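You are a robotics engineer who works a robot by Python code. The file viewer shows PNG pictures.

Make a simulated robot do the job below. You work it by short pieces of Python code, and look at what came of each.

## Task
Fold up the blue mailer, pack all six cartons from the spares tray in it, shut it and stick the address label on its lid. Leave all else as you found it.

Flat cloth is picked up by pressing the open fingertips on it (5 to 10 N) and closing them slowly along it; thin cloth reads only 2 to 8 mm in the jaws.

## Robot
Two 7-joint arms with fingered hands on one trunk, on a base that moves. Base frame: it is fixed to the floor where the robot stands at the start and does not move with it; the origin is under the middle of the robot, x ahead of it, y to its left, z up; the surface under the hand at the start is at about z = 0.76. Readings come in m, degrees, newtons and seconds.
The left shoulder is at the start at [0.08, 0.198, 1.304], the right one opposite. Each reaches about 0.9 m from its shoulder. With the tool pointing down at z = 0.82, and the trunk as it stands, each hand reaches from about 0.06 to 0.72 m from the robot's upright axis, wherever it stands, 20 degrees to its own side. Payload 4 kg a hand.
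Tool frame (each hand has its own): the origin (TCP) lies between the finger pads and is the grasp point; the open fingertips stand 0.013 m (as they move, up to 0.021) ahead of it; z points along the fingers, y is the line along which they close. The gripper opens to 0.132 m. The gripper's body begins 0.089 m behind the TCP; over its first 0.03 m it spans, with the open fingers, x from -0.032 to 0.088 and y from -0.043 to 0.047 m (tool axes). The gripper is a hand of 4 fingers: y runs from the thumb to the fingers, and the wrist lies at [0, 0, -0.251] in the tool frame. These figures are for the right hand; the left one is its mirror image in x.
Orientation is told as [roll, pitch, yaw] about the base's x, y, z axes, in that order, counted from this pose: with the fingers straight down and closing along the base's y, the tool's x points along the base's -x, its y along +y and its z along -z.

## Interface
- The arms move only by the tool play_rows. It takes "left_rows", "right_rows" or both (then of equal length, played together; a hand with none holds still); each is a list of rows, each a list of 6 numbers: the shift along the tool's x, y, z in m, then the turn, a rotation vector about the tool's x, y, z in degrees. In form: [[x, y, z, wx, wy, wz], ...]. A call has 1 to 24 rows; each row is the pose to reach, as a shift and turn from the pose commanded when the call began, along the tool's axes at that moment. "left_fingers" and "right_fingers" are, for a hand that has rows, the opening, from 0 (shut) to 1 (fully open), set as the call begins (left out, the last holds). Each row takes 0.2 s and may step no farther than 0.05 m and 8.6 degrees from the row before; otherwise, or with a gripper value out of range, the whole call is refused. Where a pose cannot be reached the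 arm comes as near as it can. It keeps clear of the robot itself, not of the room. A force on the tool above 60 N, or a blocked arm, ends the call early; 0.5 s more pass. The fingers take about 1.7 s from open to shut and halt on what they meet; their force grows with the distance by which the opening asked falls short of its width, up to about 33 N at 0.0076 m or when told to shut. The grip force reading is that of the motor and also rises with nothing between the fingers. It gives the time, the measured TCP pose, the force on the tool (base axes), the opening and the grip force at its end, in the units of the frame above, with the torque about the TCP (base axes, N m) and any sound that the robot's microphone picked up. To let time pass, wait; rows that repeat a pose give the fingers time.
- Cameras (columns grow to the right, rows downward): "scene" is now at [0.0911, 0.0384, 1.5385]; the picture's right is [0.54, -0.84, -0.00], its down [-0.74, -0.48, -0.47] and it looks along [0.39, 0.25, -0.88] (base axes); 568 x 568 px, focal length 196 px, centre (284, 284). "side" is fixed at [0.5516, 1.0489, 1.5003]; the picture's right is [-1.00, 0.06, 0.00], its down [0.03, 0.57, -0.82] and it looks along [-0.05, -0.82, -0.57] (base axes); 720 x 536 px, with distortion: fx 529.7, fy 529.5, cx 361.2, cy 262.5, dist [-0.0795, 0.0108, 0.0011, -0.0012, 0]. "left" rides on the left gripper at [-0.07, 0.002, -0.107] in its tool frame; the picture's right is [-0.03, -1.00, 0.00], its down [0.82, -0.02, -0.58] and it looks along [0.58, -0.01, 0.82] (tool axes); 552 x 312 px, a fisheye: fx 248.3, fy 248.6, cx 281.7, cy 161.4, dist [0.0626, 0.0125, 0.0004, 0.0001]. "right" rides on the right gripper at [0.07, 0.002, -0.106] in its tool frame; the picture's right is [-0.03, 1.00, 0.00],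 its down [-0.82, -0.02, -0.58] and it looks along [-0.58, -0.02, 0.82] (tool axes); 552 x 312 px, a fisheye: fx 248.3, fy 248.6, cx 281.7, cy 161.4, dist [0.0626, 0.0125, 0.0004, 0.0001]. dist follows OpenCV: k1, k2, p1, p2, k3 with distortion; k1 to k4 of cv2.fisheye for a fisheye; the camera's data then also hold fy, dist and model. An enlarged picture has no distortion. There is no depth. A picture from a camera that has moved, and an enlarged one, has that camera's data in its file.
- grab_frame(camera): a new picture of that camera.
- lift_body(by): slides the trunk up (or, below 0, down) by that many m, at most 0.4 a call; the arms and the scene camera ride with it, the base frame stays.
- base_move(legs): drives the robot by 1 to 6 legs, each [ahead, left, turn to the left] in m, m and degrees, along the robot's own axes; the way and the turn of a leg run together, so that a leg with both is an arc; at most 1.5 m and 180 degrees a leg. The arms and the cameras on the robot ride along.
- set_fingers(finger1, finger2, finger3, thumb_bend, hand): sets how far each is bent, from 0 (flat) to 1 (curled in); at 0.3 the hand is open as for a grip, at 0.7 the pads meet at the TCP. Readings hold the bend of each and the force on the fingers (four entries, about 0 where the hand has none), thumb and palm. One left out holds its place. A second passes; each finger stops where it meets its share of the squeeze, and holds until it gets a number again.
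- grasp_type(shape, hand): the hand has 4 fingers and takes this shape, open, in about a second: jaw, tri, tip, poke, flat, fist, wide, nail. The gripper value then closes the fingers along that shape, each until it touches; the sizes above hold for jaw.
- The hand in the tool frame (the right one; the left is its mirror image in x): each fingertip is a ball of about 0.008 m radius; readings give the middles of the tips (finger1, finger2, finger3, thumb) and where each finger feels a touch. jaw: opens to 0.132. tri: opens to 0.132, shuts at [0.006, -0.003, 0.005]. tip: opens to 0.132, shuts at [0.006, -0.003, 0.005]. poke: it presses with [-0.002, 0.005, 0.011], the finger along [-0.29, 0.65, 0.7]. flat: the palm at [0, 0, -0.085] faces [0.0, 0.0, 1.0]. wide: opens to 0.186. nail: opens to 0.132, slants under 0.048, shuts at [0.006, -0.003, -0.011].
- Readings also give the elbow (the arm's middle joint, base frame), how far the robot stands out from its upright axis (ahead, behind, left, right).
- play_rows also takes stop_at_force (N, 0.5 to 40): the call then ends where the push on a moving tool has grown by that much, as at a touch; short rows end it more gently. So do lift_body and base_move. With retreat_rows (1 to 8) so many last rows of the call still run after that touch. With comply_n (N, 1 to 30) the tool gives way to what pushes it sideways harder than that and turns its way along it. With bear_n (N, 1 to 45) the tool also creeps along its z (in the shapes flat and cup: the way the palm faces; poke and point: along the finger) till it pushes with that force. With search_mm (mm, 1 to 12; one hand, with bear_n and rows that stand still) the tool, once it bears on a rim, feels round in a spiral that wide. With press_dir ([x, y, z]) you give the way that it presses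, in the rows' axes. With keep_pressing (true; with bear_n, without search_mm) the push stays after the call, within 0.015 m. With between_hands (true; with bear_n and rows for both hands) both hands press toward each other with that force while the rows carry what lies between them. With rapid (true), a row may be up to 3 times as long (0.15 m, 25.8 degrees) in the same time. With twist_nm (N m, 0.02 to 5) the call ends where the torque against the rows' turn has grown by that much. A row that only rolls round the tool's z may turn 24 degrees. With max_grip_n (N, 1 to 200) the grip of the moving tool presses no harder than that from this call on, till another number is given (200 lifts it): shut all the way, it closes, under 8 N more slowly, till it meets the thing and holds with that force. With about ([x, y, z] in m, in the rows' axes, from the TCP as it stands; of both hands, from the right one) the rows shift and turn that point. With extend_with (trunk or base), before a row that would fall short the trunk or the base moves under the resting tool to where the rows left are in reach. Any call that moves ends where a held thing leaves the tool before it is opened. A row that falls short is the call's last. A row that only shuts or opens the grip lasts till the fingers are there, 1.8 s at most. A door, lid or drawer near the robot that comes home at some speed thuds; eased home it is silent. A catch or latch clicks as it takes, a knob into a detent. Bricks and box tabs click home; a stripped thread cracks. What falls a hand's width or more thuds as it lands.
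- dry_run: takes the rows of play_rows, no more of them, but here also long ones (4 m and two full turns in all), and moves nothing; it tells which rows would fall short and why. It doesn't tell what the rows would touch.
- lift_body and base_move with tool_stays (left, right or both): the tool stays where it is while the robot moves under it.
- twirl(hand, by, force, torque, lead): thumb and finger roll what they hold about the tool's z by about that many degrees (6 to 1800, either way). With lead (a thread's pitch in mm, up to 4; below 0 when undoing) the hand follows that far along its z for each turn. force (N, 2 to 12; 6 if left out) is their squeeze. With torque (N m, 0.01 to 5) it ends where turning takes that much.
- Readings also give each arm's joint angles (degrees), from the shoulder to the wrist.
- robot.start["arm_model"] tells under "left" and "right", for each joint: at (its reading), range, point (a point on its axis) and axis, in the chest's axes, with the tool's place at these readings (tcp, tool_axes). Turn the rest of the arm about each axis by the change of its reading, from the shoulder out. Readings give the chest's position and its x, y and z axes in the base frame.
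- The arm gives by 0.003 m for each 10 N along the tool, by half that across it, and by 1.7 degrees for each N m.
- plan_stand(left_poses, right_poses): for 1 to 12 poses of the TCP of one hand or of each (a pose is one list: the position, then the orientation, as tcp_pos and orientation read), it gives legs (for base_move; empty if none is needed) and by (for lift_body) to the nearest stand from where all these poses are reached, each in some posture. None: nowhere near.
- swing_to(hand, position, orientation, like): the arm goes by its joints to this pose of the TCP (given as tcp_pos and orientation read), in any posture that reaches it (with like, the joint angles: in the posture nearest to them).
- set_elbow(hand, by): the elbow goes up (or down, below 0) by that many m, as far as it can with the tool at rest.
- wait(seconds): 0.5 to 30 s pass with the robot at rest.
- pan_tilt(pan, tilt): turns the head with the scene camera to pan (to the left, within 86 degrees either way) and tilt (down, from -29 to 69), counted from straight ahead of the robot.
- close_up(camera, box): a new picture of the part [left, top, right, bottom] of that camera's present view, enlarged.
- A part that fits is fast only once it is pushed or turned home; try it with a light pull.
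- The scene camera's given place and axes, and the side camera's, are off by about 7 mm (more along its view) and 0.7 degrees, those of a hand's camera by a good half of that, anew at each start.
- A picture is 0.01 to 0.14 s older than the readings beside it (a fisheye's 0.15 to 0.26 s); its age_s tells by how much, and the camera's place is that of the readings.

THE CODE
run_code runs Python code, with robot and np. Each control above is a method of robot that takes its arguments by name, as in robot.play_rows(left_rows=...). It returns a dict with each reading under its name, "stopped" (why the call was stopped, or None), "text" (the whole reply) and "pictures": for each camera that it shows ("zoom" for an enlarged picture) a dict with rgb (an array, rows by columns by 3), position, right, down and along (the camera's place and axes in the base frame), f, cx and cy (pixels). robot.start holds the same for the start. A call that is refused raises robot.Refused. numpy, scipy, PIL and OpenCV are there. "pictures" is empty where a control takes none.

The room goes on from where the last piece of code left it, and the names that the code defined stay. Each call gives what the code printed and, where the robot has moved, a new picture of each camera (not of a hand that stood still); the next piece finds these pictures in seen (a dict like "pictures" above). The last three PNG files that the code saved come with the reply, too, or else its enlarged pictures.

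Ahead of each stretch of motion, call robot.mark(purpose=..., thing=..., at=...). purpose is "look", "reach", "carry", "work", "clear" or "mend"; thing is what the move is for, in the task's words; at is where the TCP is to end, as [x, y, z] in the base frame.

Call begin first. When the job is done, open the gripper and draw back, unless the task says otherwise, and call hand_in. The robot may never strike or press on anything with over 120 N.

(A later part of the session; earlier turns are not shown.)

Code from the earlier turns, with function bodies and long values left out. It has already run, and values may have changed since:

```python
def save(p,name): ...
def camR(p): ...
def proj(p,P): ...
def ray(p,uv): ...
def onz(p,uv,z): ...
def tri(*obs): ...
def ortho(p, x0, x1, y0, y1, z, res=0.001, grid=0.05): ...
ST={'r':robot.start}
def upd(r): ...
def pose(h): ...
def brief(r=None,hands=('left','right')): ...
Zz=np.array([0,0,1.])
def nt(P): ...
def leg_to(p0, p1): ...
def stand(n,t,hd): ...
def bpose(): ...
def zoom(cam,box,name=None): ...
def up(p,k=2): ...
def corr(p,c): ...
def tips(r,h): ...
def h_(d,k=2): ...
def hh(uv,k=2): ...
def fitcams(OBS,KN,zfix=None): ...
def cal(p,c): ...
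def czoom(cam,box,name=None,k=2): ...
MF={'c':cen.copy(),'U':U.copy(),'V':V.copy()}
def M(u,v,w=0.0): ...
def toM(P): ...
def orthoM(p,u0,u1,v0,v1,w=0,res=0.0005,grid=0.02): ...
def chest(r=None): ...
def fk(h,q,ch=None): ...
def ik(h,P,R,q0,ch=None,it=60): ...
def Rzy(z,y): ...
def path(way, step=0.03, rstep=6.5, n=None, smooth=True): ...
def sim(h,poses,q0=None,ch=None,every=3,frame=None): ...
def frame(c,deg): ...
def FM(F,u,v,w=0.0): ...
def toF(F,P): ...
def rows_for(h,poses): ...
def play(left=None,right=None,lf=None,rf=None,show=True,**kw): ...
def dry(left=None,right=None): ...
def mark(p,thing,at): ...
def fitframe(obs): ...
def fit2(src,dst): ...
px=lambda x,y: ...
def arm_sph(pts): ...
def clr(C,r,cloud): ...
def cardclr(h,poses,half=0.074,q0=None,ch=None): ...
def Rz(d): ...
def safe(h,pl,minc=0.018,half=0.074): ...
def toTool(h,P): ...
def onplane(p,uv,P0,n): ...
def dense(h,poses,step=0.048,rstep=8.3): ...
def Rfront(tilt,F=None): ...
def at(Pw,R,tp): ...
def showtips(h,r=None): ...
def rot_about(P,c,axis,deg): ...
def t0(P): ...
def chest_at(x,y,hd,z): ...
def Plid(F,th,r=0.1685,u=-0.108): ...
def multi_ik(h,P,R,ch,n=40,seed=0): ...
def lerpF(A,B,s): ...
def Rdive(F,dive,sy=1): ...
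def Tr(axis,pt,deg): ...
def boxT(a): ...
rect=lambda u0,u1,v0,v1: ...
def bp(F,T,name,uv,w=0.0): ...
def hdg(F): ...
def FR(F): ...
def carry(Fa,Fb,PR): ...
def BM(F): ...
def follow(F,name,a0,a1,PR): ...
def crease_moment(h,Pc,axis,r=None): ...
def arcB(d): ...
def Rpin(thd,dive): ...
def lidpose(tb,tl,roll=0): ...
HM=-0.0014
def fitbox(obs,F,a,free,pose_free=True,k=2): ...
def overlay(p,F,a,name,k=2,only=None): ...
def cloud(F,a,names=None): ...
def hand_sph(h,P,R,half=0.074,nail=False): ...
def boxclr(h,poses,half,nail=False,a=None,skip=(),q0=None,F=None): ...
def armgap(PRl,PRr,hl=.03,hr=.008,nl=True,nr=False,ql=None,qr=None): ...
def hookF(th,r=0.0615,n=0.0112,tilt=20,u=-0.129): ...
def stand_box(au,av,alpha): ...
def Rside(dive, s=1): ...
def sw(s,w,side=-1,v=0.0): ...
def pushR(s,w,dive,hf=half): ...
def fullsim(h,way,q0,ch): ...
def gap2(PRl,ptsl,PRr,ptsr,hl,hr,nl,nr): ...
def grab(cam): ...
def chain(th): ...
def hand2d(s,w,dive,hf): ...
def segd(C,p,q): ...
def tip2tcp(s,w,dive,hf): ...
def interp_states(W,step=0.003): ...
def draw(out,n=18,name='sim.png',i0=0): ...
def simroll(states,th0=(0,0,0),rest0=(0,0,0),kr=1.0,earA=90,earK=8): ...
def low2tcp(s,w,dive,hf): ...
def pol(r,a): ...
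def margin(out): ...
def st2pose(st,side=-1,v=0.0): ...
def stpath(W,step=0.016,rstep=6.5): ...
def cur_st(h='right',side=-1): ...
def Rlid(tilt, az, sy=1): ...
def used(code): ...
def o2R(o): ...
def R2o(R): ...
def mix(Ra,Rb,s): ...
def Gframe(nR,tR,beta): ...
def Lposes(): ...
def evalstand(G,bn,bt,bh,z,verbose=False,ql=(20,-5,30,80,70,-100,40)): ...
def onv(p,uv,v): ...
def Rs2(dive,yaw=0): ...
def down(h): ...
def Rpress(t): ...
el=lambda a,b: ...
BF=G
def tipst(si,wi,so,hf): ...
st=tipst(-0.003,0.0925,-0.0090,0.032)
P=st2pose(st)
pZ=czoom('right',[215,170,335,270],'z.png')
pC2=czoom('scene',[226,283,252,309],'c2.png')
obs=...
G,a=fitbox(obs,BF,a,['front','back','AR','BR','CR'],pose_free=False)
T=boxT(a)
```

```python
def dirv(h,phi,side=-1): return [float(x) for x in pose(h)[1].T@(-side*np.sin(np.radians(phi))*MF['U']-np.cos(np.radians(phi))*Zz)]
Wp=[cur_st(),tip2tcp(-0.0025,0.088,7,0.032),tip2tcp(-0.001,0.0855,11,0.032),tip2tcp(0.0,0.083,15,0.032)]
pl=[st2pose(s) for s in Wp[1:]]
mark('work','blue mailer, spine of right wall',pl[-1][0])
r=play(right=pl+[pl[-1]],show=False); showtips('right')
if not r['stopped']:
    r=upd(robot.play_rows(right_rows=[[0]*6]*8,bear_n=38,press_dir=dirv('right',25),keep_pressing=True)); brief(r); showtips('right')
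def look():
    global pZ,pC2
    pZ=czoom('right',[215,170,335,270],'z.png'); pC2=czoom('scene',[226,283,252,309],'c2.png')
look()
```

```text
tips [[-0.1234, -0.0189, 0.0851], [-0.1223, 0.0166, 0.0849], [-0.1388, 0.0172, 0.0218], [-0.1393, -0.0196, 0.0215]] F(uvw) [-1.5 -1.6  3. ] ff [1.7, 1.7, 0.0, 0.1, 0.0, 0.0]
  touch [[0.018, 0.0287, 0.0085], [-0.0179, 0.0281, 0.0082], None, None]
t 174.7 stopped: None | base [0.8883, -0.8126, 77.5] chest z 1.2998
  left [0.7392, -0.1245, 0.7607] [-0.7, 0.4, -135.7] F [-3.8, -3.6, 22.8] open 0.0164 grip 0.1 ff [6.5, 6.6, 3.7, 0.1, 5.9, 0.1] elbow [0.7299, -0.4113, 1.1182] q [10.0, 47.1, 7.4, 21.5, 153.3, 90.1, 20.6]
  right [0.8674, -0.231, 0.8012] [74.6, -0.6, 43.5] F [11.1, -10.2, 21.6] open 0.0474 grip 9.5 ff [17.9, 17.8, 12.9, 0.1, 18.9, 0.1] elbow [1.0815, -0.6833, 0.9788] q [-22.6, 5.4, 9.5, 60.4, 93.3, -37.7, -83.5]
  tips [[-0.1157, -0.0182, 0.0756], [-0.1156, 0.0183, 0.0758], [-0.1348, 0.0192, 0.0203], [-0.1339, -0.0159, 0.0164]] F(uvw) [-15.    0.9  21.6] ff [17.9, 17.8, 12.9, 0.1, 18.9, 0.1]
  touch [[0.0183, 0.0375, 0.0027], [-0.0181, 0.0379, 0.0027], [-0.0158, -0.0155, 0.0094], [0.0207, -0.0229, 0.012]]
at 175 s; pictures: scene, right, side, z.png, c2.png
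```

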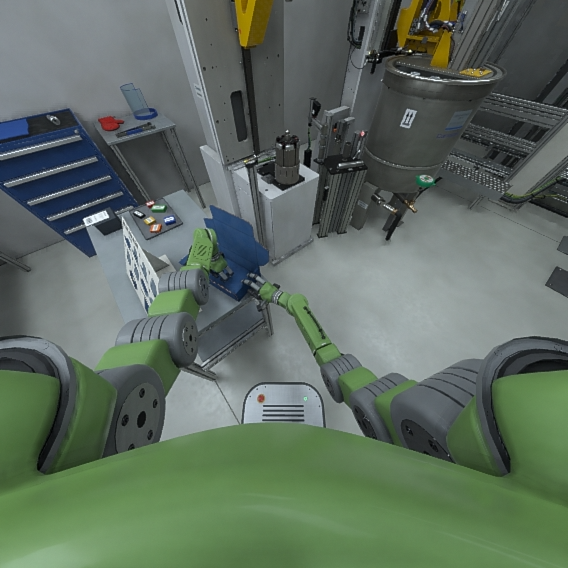

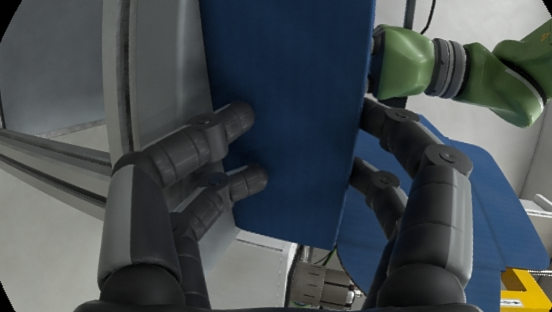

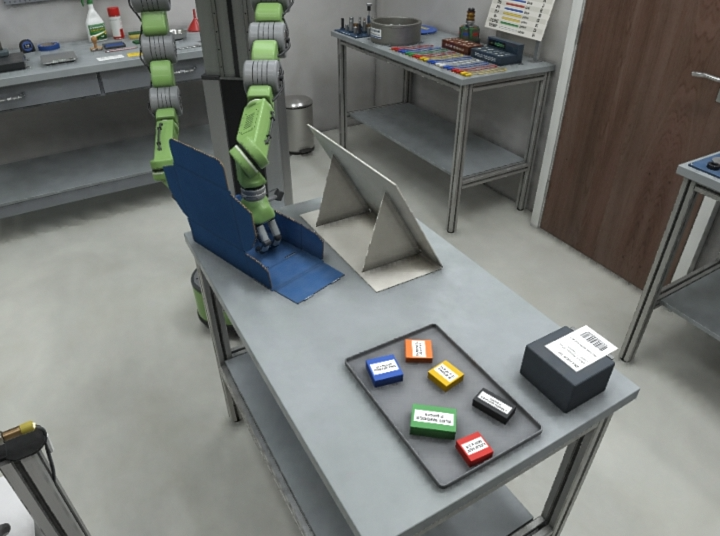

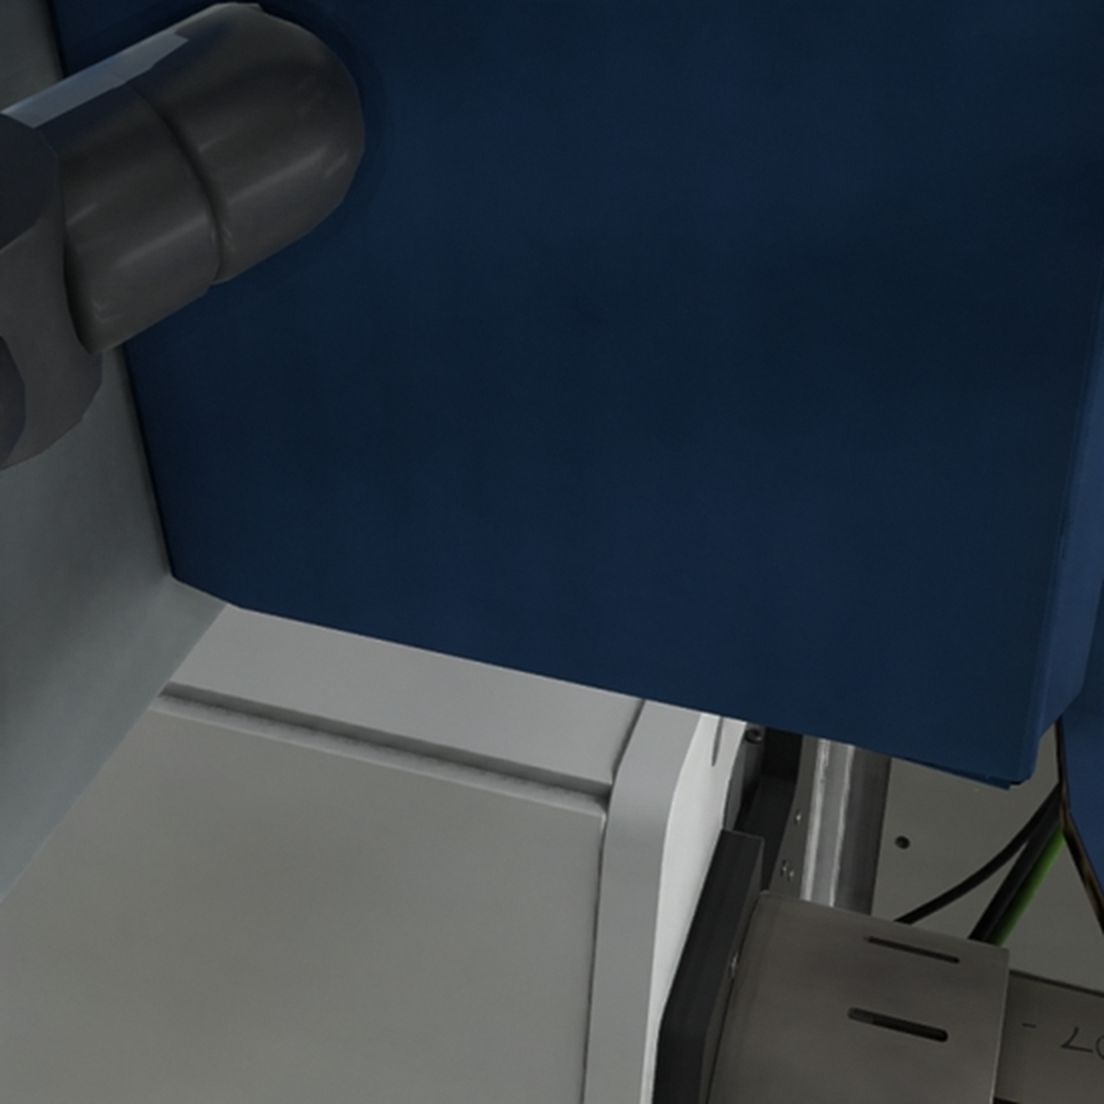

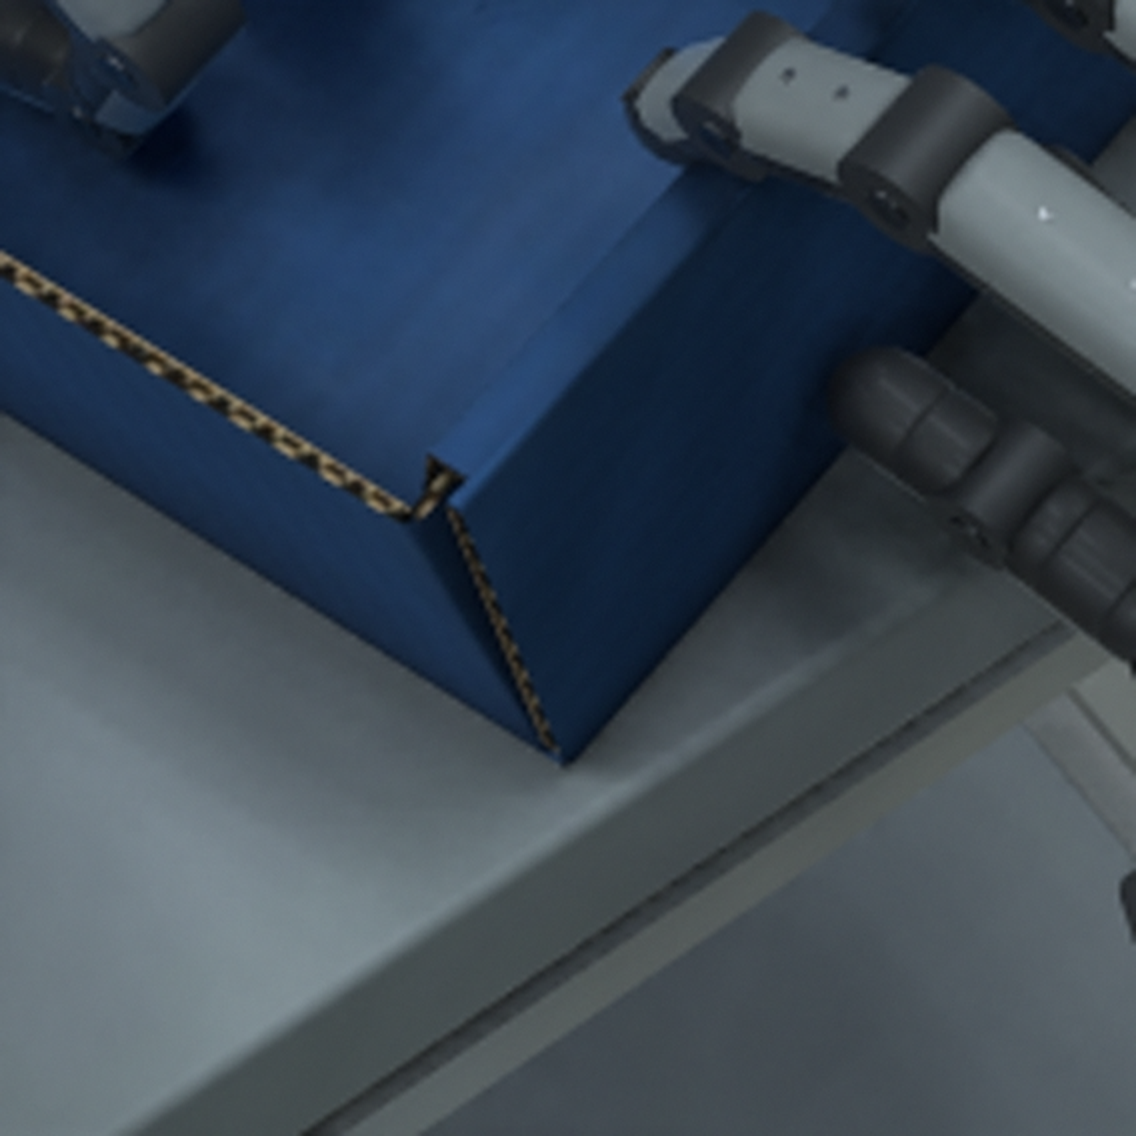

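```python
print(r['text'])
pC=czoom('scene',[215,262,275,322],'c.png')
pZ2=czoom('right',[290,205,360,265],'z.png')
pL=grab('left'); up(pL,2).save('l.png')
```

```text
time_s: 174.7
left_tcp_pos: [0.7392, -0.1245, 0.7607]
left_orientation: [-0.7, 0.4, -135.7]
left_wrist_force: [-3.8, -3.6, 22.8]
left_mean force: [-1.84, 1.18, 16.24]
left_still pressing with: 18
left_ft_torque: [-0.07, -0.07, -0.09]
left_opening: 0.0164
left_grasp_force: 0.1
left_shape: nail
left_bend: [0.71, 0.7, 0.7, 0.56]
left_finger forces: [6.5, 6.6, 3.7, 0.1, 5.9, 0.1]
left_fingertips: [[-0.0184, 0.0163, -0.0096], [0.0181, 0.0172, -0.0101], [0.0183, -0.0161, -0.0101], [-0.0188, -0.0163, -0.0104]]
left_touch: [[-0.0188, 0.0141, -0.0031], [0.017, 0.0144, -0.0036], [0.0166, -0.013, -0.0017], [-0.016, -0.0121, -0.0038]]
left_joint angles: [10.0, 47.1, 7.4, 21.5, 153.3, 90.1, 20.6]
left_elbow: [0.7299, -0.4113, 1.1182]
right_tcp_pos: [0.8674, -0.231, 0.8012]
right_orientation: [74.6, -0.6, 43.5]
right_wrist_force: [11.1, -10.2, 21.6]
right_mean force: [5.94, -11.02, 21.85]
right_still pressing with: 38
right_ft_torque: [-0.54, -0.69, 0.18]
right_opening: 0.0474
right_grasp_force: 9.5
right_shape: wide
right_bend: [0.5, 0.5, 0.65, 0.59]
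right_finger forces: [17.9, 17.8, 12.9, 0.1, 18.9, 0.1]
right_fingertips: [[0.0185, 0.0408, 0.0046], [-0.018, 0.0407, 0.005], [-0.0185, -0.0179, 0.0012], [0.0167, -0.0211, 0.0028]]
right_touch: [[0.0183, 0.0375, 0.0027], [-0.0181, 0.0379, 0.0027], [-0.0158, -0.0155, 0.0094], [0.0207, -0.0229, 0.012]]
right_joint angles: [-22.6, 5.4, 9.5, 60.4, 93.3, -37.7, -83.5]
right_elbow: [1.0815, -0.6833, 0.9788]
right joints allow a turn about the tool's z of: [290.0, -80.0]
trunk travel left (down, up): [-0.707, 0.133]
robot x, y, heading: [0.8883, -0.8126, 77.5]
stands out: [0.699, 0.275, 0.367, 0.29]
chest position: [0.8881, -0.8187, 1.2998]
chest axes: [[0.2217, 0.9751, 0.0043], [-0.9751, 0.2217, 0.0027], [0.0017, -0.0048, 1.0]]
head pan, tilt: [0.0, 58.1]
stops so far: 2
at 175 s; pictures: c.png, z.png, l.png
```

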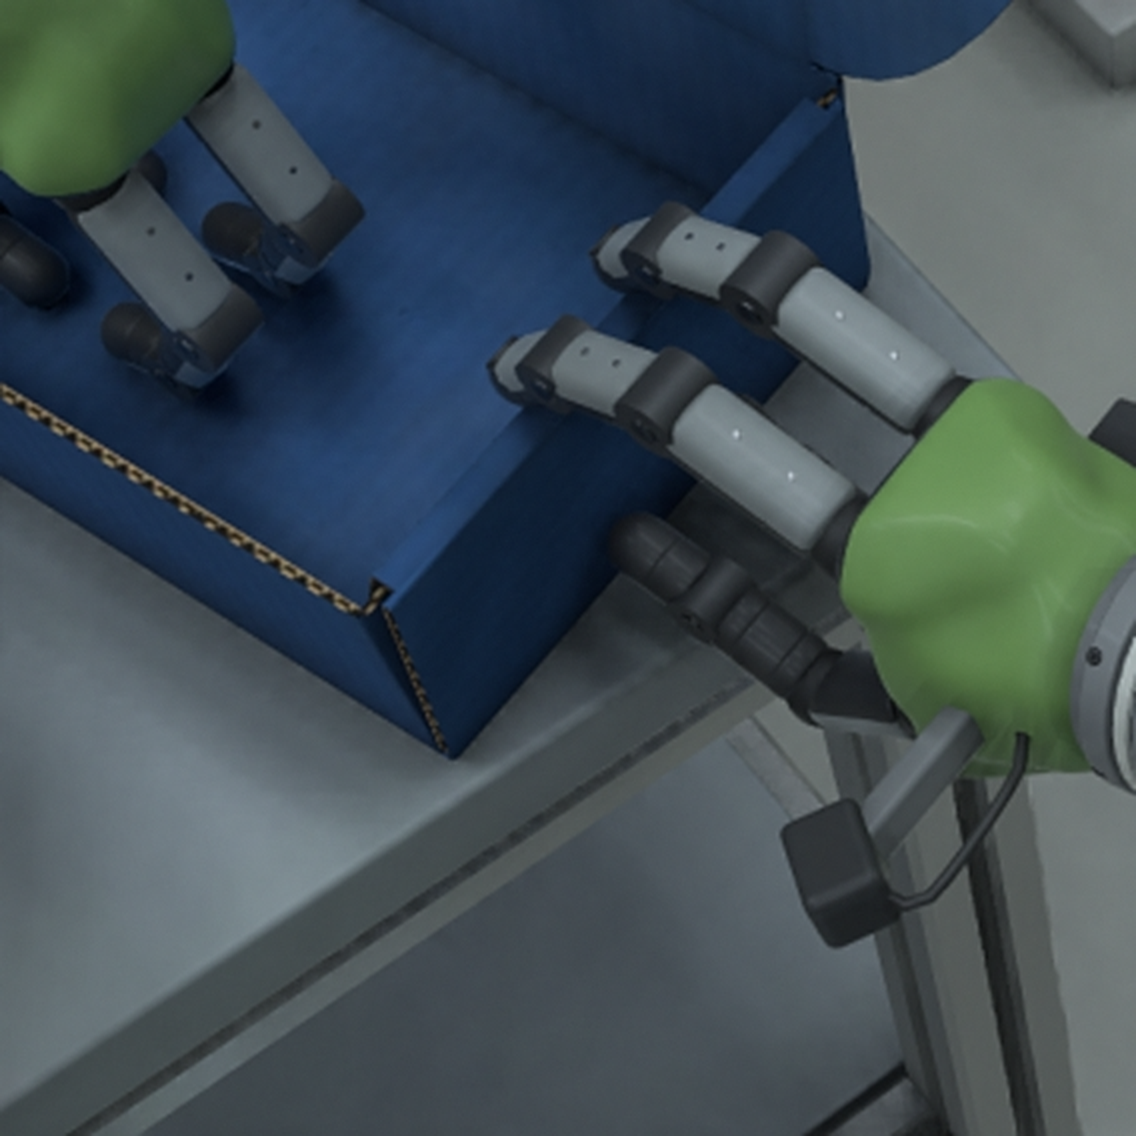

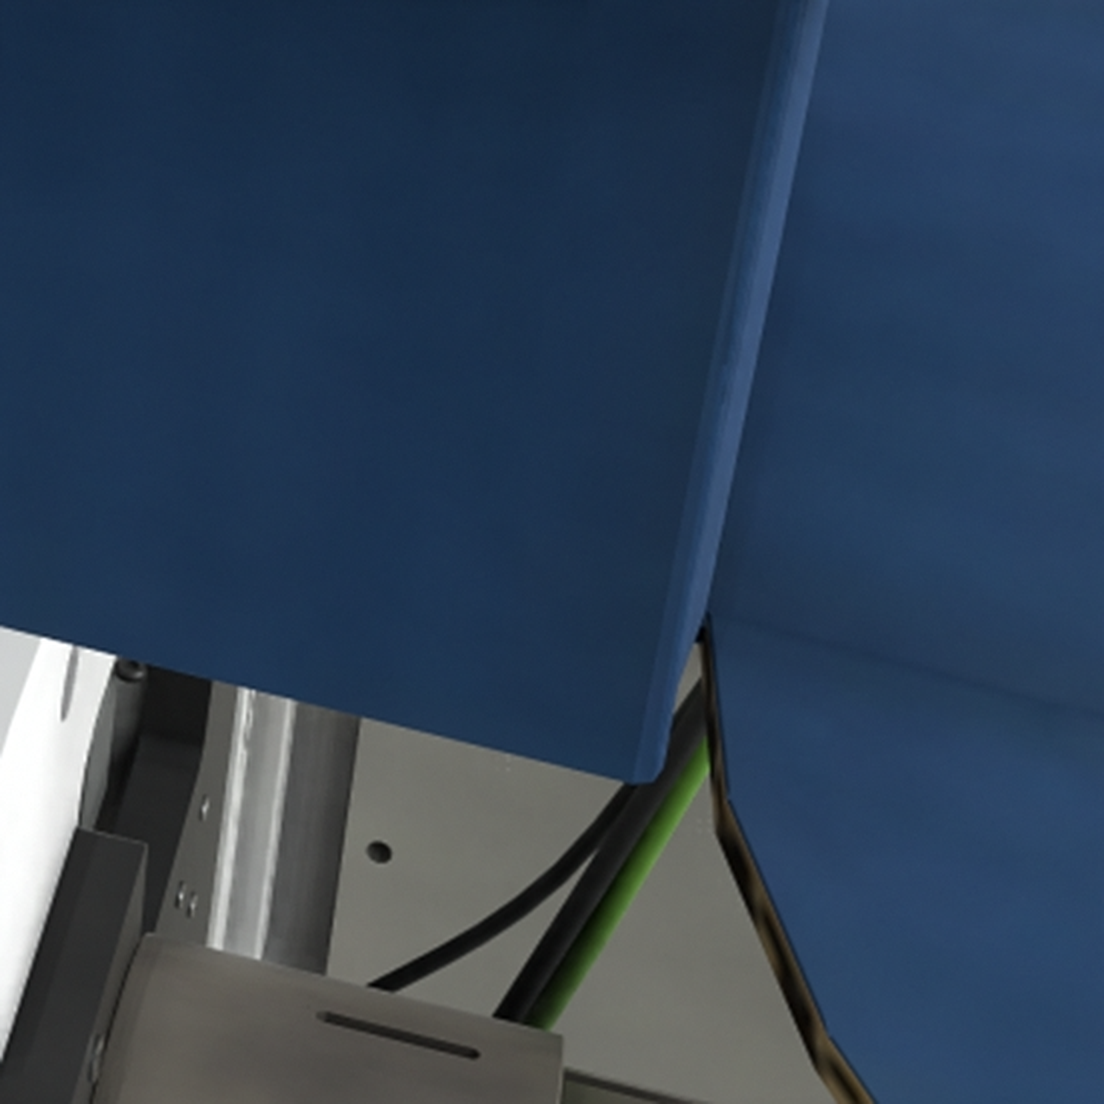

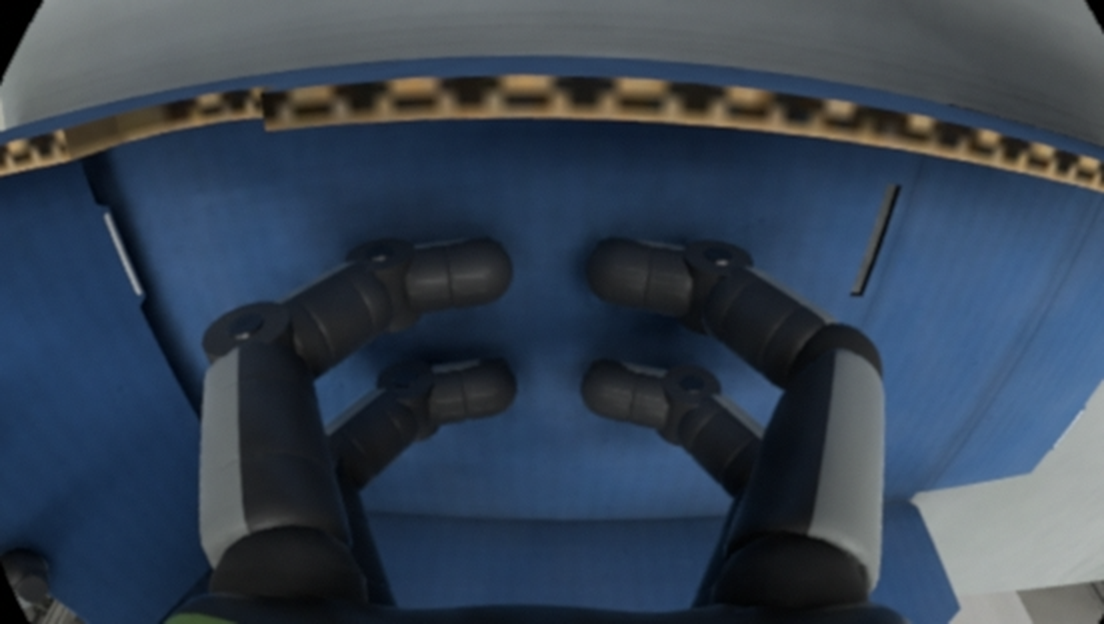

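```python
for xy in [(897,187),(856,293),(105,213),(139,293),(83,160),(143,310)]:
    print(xy,[np.round(toM(onz(pL,hh(xy,2),0.7635+w)),4).tolist() for w in (0,0.004)])
obs=[(pC,(452,757),'AR',(-0.125,-0.083)),(pC,(362,610),'front',(-0.123,-0.157)),(pC,(386,610),'AR',(-0.201,-0.083)),(pC,(374,578),'BR',(-0.207,-0.079)),(pC,(841,88),'AR',(-0.201,0.083)),(pC,(868,280),'AR',(-0.125,0.083)),
(pZ2,(640,775),'AR',(-0.201,0.083)),(pZ2,(683,635),'BR',(-0.207,0.079))]
G,a=fitbox(obs,BF,a,['front','AR','BR'])
print(toF(BF,G['c']))
pLz=zoom('left',[20,60,120,220]); up(pLz,2).save('l.png')
```

```text
(897, 187) [[[0.114, -0.0577, 0.0]], [[0.1108, -0.0589, 0.004]]]
(856, 293) [[[0.113, -0.0271, 0.0]], [[0.1098, -0.0295, 0.004]]]
(105, 213) [[[-0.0919, -0.0488, 0.0]], [[-0.0871, -0.0503, 0.004]]]
(139, 293) [[[-0.0915, -0.0227, 0.0]], [[-0.0867, -0.0253, 0.004]]]
(83, 160) [[[-0.0931, -0.0643, 0.0]], [[-0.0882, -0.0653, 0.004]]]
(143, 310) [[[-0.0931, -0.0166, 0.0]], [[-0.0882, -0.0194, 0.004]]]
centre(M0) [-0.1537  0.0142] hdg 134.0 {'front': np.float64(85.7), 'AR': np.float64(88.9), 'BR': np.float64(97.0)} res mm [0.6 0.2 1.7 1.1 2.6 1.3 2.3 1.3]
[0.00207234 0.0014978  0.        ]
at 175 s; pictures: l.png
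```

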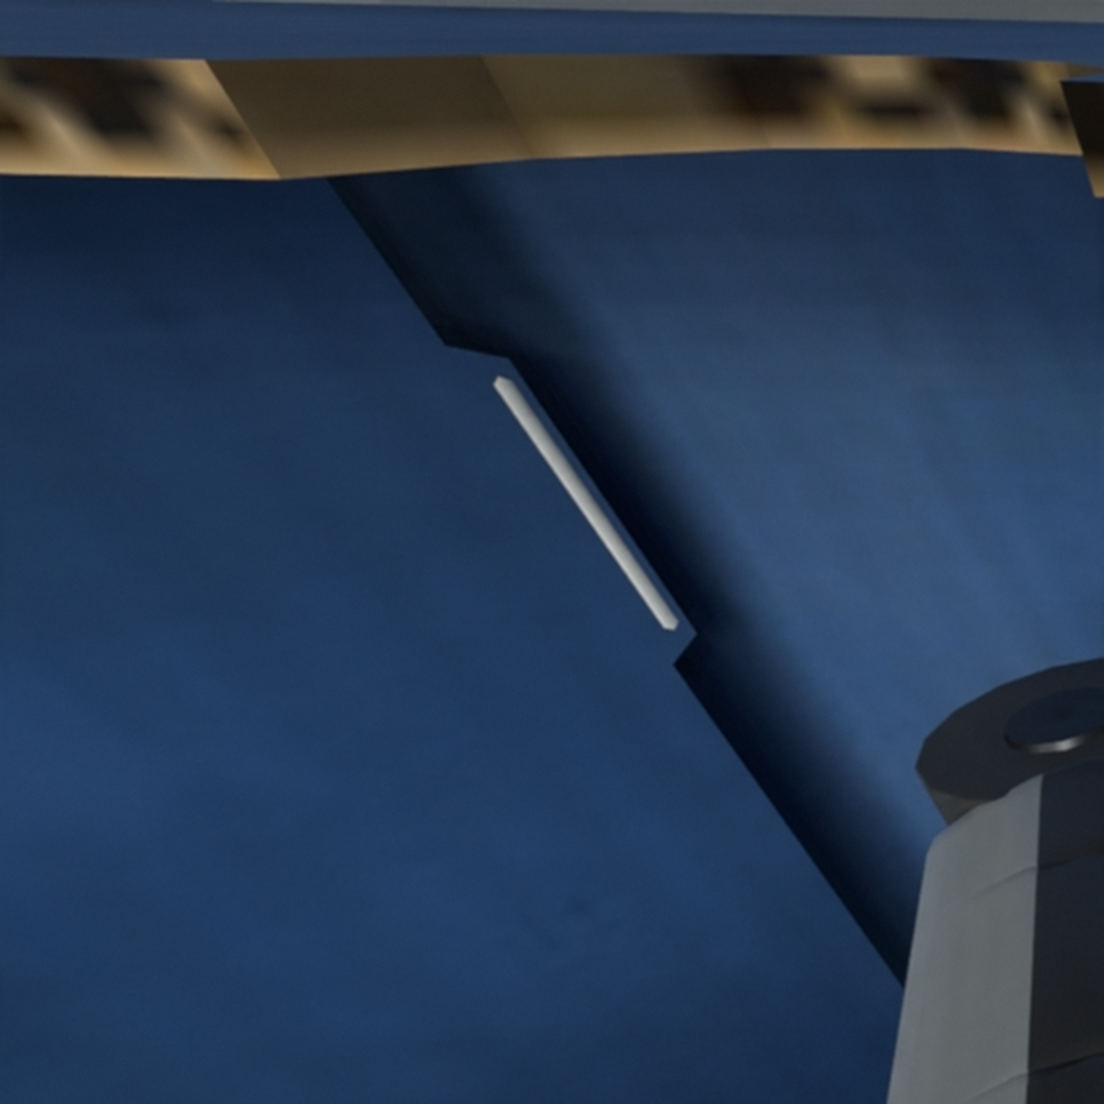

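```python
BF=frame((BF['c']+G['c'])/2,hdg(BF)); MF.update(BF)
fin=(0.0025,0.033,86,0.012)
mark('work','blue mailer, inner panel of right wall',st2pose(fin)[0])
s0=cur_st(); print(np.round(s0,4))
r=play(right=[st2pose((s0[0]-0.001,s0[1]+0.012,s0[2]+3)),st2pose((s0[0]+0.001,s0[1]+0.021,s0[2]+9))],show=False); showtips('right')
Wp=[cur_st(),low2tcp(-0.010,0.034,37,0.032),low2tcp(-0.010,0.040,55,0.032),low2tcp(-0.010,0.038,72,0.032),low2tcp(-0.010,0.031,82,0.032)]
print(np.round(Wp,4))
r=play(right=[st2pose(s) for s in stpath(Wp,0.012,7)]); showtips('right')
pL=grab('left'); up(pL,2).save('l.png'); pC=czoom('scene',[215,262,275,322],'c.png')
```

```text
[-7.10000e-03  3.77000e-02  1.53998e+01  3.20000e-02]
  tips [[-0.1112, -0.0188, 0.0745], [-0.1104, 0.017, 0.0739], [-0.1355, 0.0179, 0.0119], [-0.1347, -0.0188, 0.0149]] F(uvw) [ 0.9 -2.7  8.2] ff [2.6, 3.2, 6.1, 0.0, 0.4, 0.0]
  touch [[0.0182, 0.0277, 0.0033], [-0.0178, 0.0273, 0.0033], [-0.0166, -0.0364, 0.0144], [0.0178, -0.0293, 0.0117]]
[[-3.30000e-03  4.60000e-02  2.12001e+01  3.20000e-02]
 [ 5.30000e-03  6.26000e-02  3.70000e+01  3.20000e-02]
 [ 1.33000e-02  6.25000e-02  5.50000e+01  3.20000e-02]
 [ 1.89000e-02  5.26000e-02  7.20000e+01  3.20000e-02]
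 [ 2.10000e-02  4.04000e-02  8.20000e+01  3.20000e-02]]
t 179.0 stopped: None | base [0.8883, -0.8125, 77.5] chest z 1.2987
  left [0.7399, -0.1245, 0.76] [0.0, 0.0, -135.5] F [1.1, -3.0, 17.2] open 0.0159 grip 0.0 ff [8.8, 3.7, 2.1, 0.0, 2.8, 0.1] elbow [0.7255, -0.4143, 1.1132] q [9.9, 44.3, 10.6, 22.8, 152.4, 92.7, 19.7]
  right [0.8483, -0.2117, 0.8011] [8.2, 0.4, 44.2] F [-0.6, -0.5, 1.0] open 0.0488 grip 0.0 ff [0.0, 0.2, 0.0, 0.0, 0.1, 0.0] elbow [0.9878, -0.5116, 1.141] q [-35.2, 48.4, 13.8, 17.4, 28.4, -85.6, 2.3]
  TEXT: right joints allow a turn about the tool's z of: [170.0, -170.0] | stops so far: 2
  tips [[-0.0726, -0.0184, 0.0373], [-0.0722, 0.0173, 0.0368], [-0.1361, 0.0173, 0.0277], [-0.137, -0.0183, 0.027]] F(uvw) [ 0.1 -0.8  1. ] ff [0.0, 0.2, 0.0, 0.0, 0.1, 0.0]
at 179 s; pictures: scene, right, side, l.png, c.png
```

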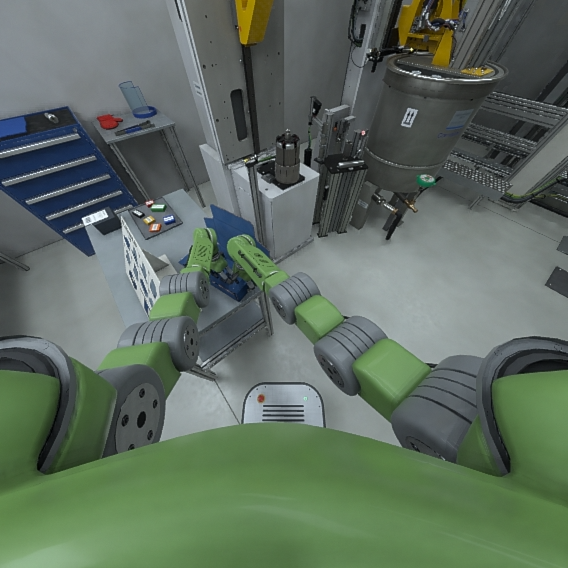

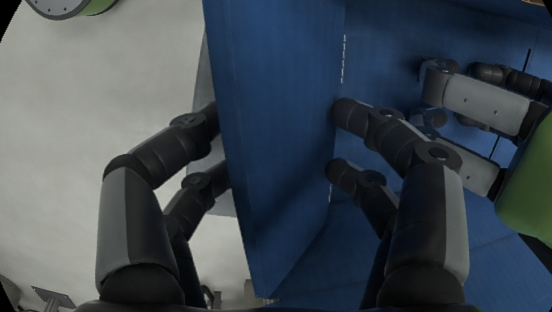

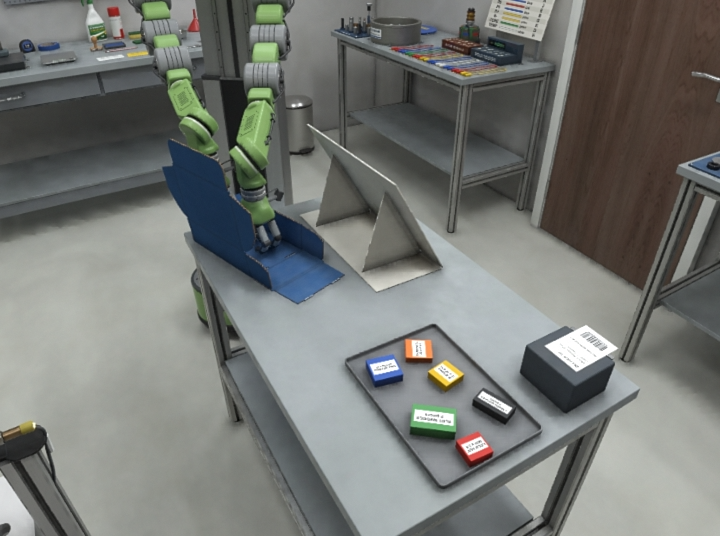

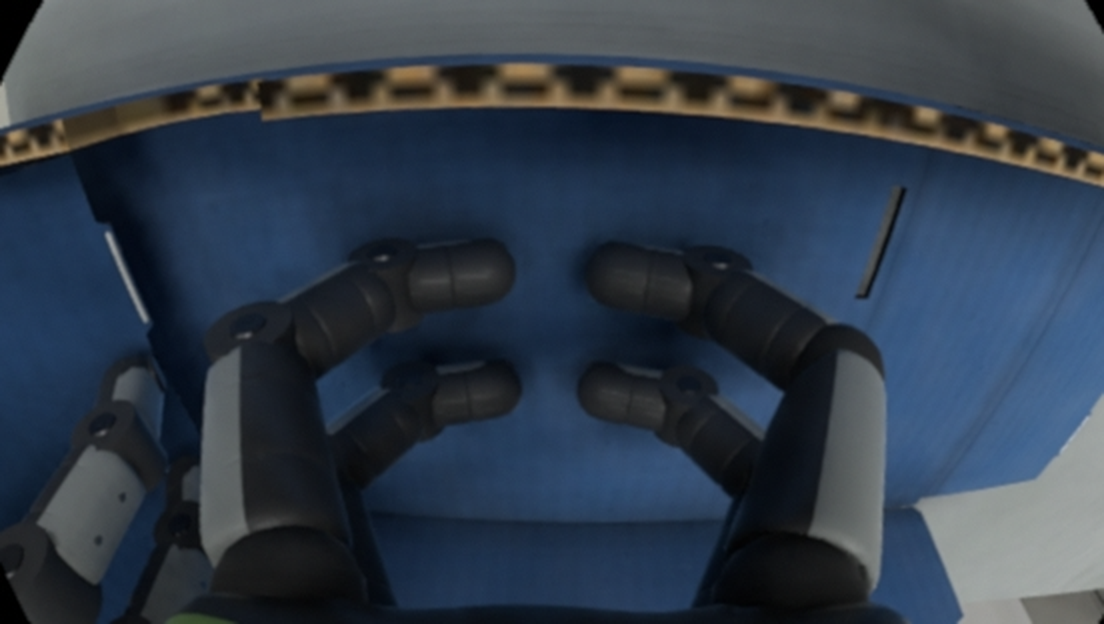

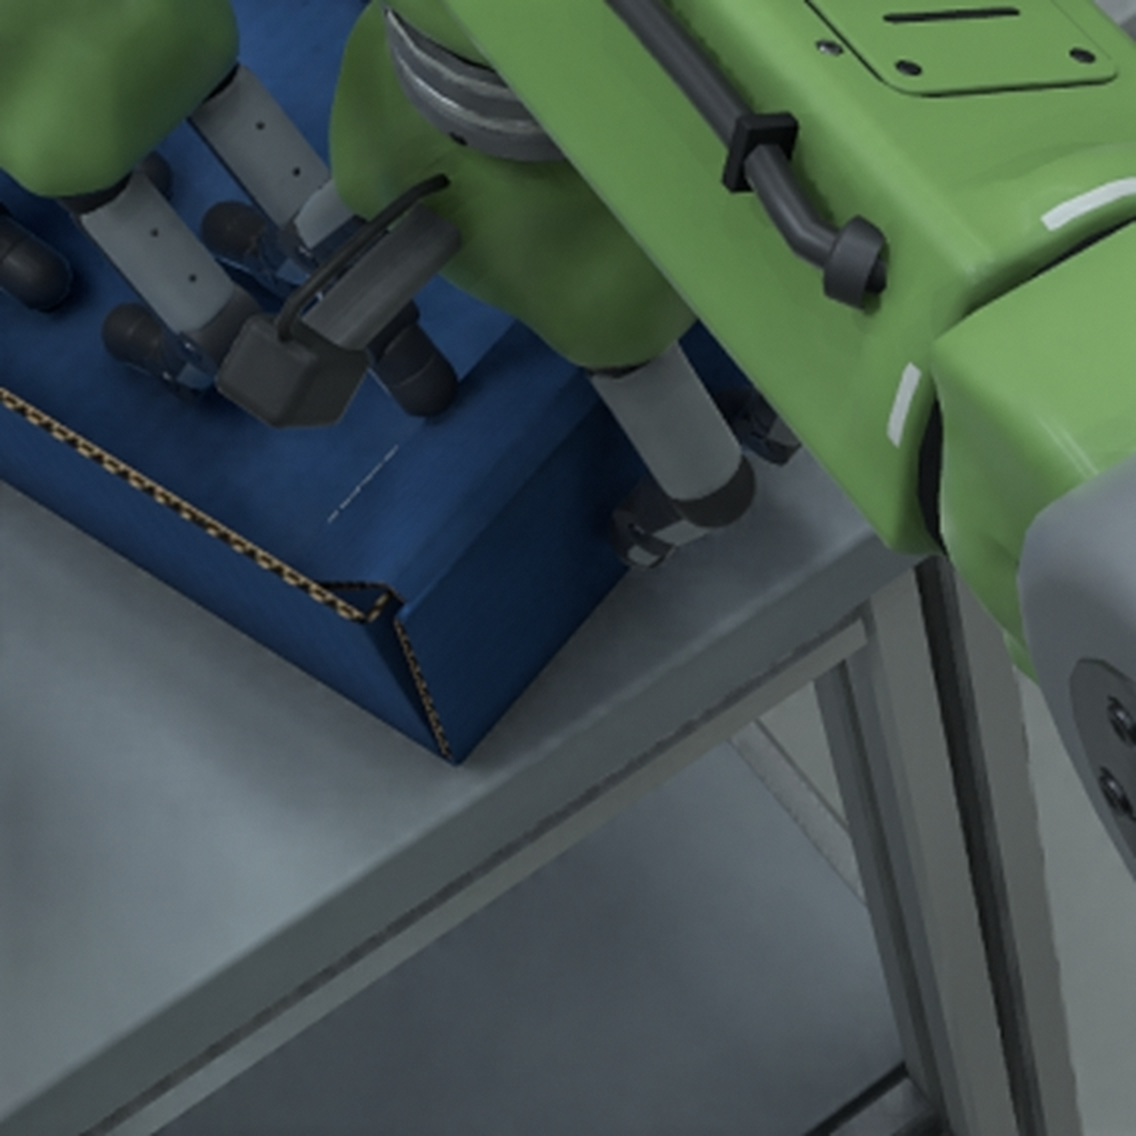

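```python
Wp=[cur_st(),(0.010,0.035,85,0.02),fin]
pl=[st2pose(s) for s in stpath(Wp,0.005,7)]
r=play(right=pl+[pl[-1]]*5,rf=0.0,max_grip_n=25); showtips('right')
pL=grab('left'); up(pL,2).save('l.png'); pC=czoom('scene',[215,262,275,322],'c.png')
```

```text
t 181.4 stopped: None | base [0.8883, -0.8125, 77.5] chest z 1.2986
  left [0.7398, -0.1242, 0.7606] [0.0, 0.1, -135.5] F [-1.0, -1.5, 17.5] open 0.015 grip 0.0 ff [6.8, 2.4, 4.0, 0.1, 2.8, 0.0] elbow [0.7253, -0.4165, 1.1136] q [9.9, 44.3, 10.6, 22.8, 152.4, 92.7, 19.7]
  right [0.8604, -0.2263, 0.7948] [3.8, -0.2, 43.6] F [4.8, -3.2, 0.0] open 0.0158 grip 25.2 ff [0.9, 0.9, 3.9, 0.0, 2.0, 0.1] elbow [0.9823, -0.5055, 1.1434] q [-35.6, 48.7, 14.2, 15.3, 27.3, -88.8, 5.0]
  TEXT: right joints allow a turn about the tool's z of: [170.0, -180.0] | stops so far: 2
  tips [[-0.0994, -0.0198, 0.0279], [-0.0985, 0.0161, 0.0291], [-0.1302, 0.0161, 0.0257], [-0.1311, -0.0201, 0.0272]] F(uvw) [-5.6  1.2  0. ] ff [0.9, 0.9, 3.9, 0.0, 2.0, 0.1]
  touch [[0.018, 0.0174, 0.0058], [-0.0189, 0.0173, 0.0045], [-0.0182, -0.0014, 0.005], [0.018, -0.0018, 0.0045]]
at 182 s; pictures: scene, right, side, l.png, c.png
```

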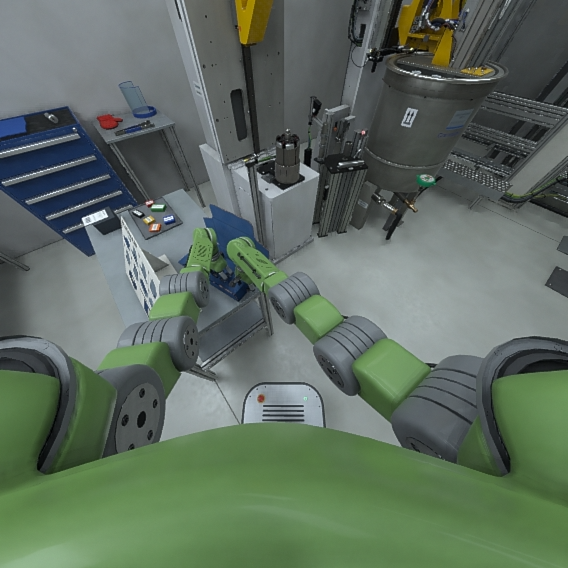

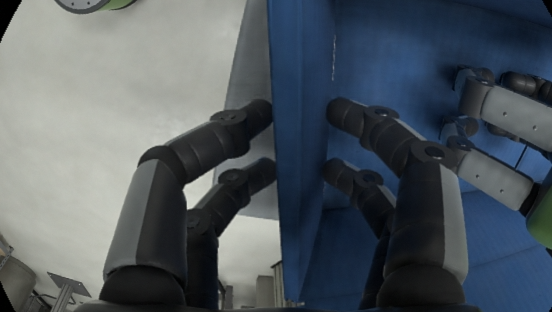

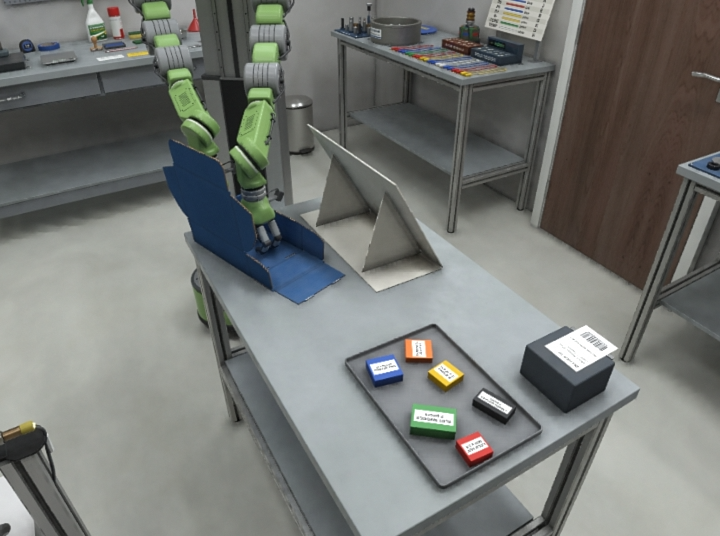

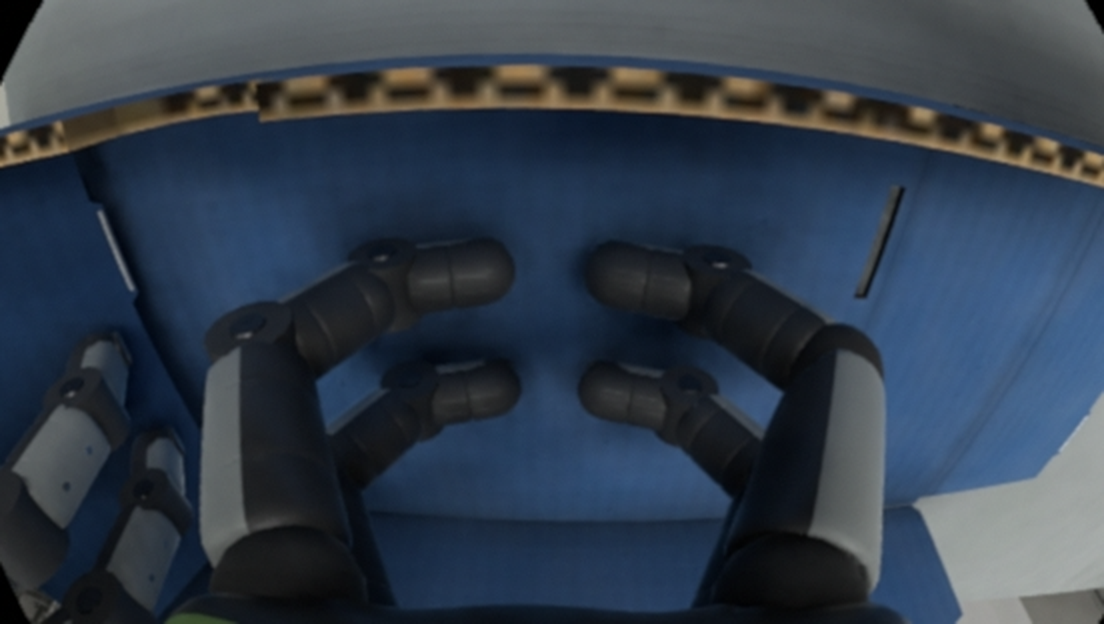

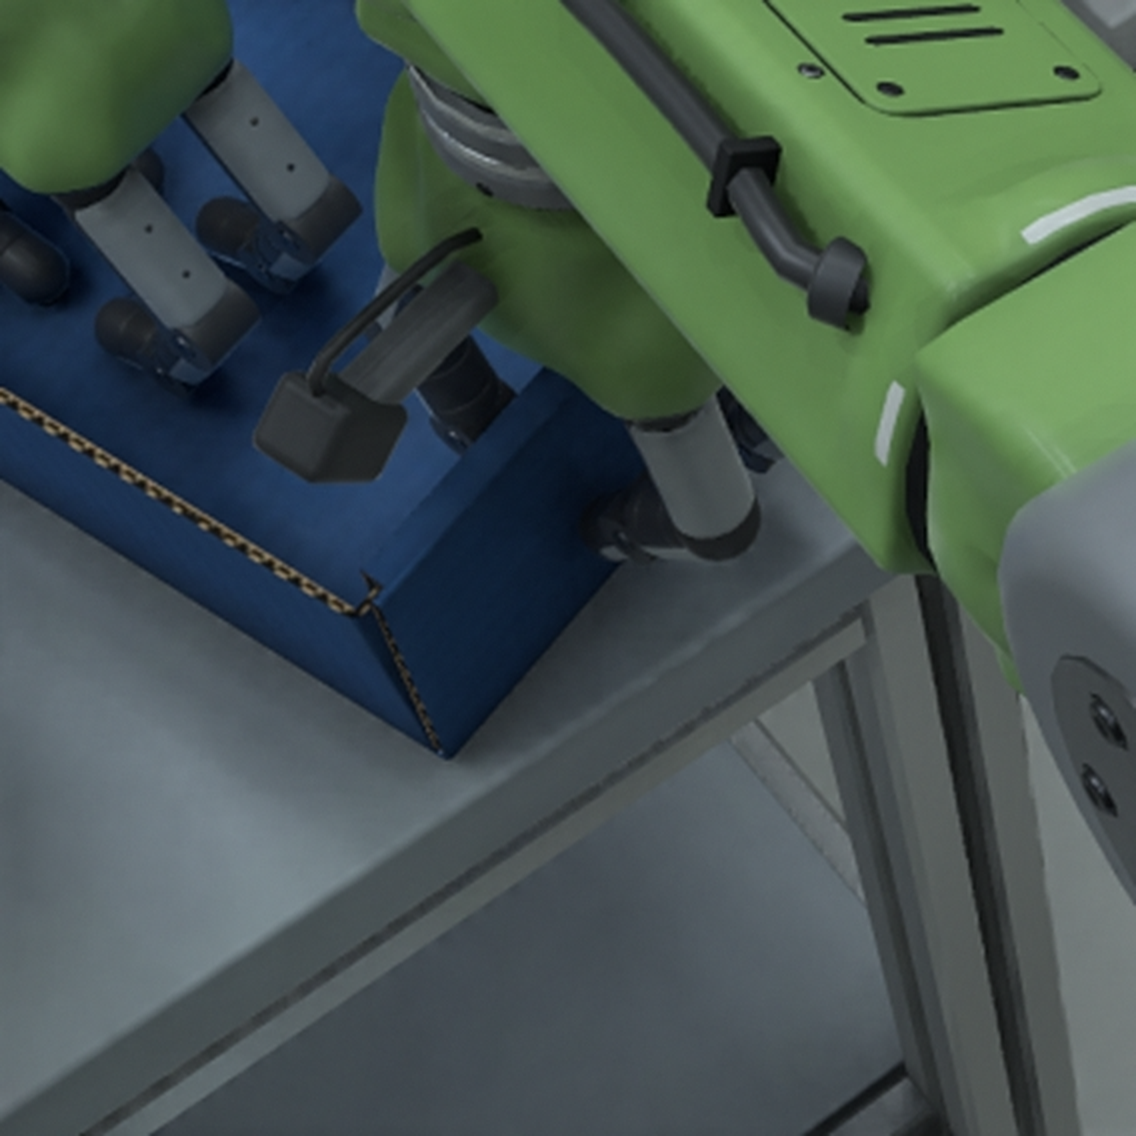

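```python
P=st2pose((0.001,0.033,86))
r=play(right=[P]*10); showtips('right')
pL=grab('left'); up(pL,2).save('l.png'); pC=czoom('scene',[215,262,275,322],'c.png')
```

```text
t 183.7 stopped: None | base [0.8883, -0.8125, 77.5] chest z 1.2996
  left [0.7408, -0.121, 0.7599] [-0.1, 0.3, -135.5] F [-2.2, 0.5, 17.7] open 0.0157 grip 0.1 ff [6.8, 4.0, 3.8, 0.0, 2.6, 0.1] elbow [0.7253, -0.4165, 1.1136] q [9.9, 44.4, 10.5, 22.9, 152.5, 92.4, 19.9]
  right [0.861, -0.2252, 0.7938] [3.8, 0.2, 43.8] F [2.4, -2.8, -3.1] open 0.0133 grip 25.0 ff [13.9, 14.8, 17.8, 0.1, 14.9, 0.0] elbow [0.9844, -0.5086, 1.1444] q [-35.2, 48.8, 13.9, 15.3, 27.6, -88.7, 4.1]
  TEXT: right joints allow a turn about the tool's z of: [170.0, -180.0] | stops so far: 2
  tips [[-0.1074, -0.0186, 0.0291], [-0.1064, 0.0183, 0.0295], [-0.1249, 0.0172, 0.0279], [-0.1262, -0.019, 0.0284]] F(uvw) [-3.7 -0.2 -3.1] ff [13.9, 14.8, 17.8, 0.1, 14.9, 0.0]
  touch [[0.0182, 0.011, 0.001], [-0.0193, 0.0117, 0.0002], [-0.0183, 0.0027, 0.0028], [0.0183, 0.0027, 0.0018]]
at 184 s; pictures: scene, side, l.png, c.png
```

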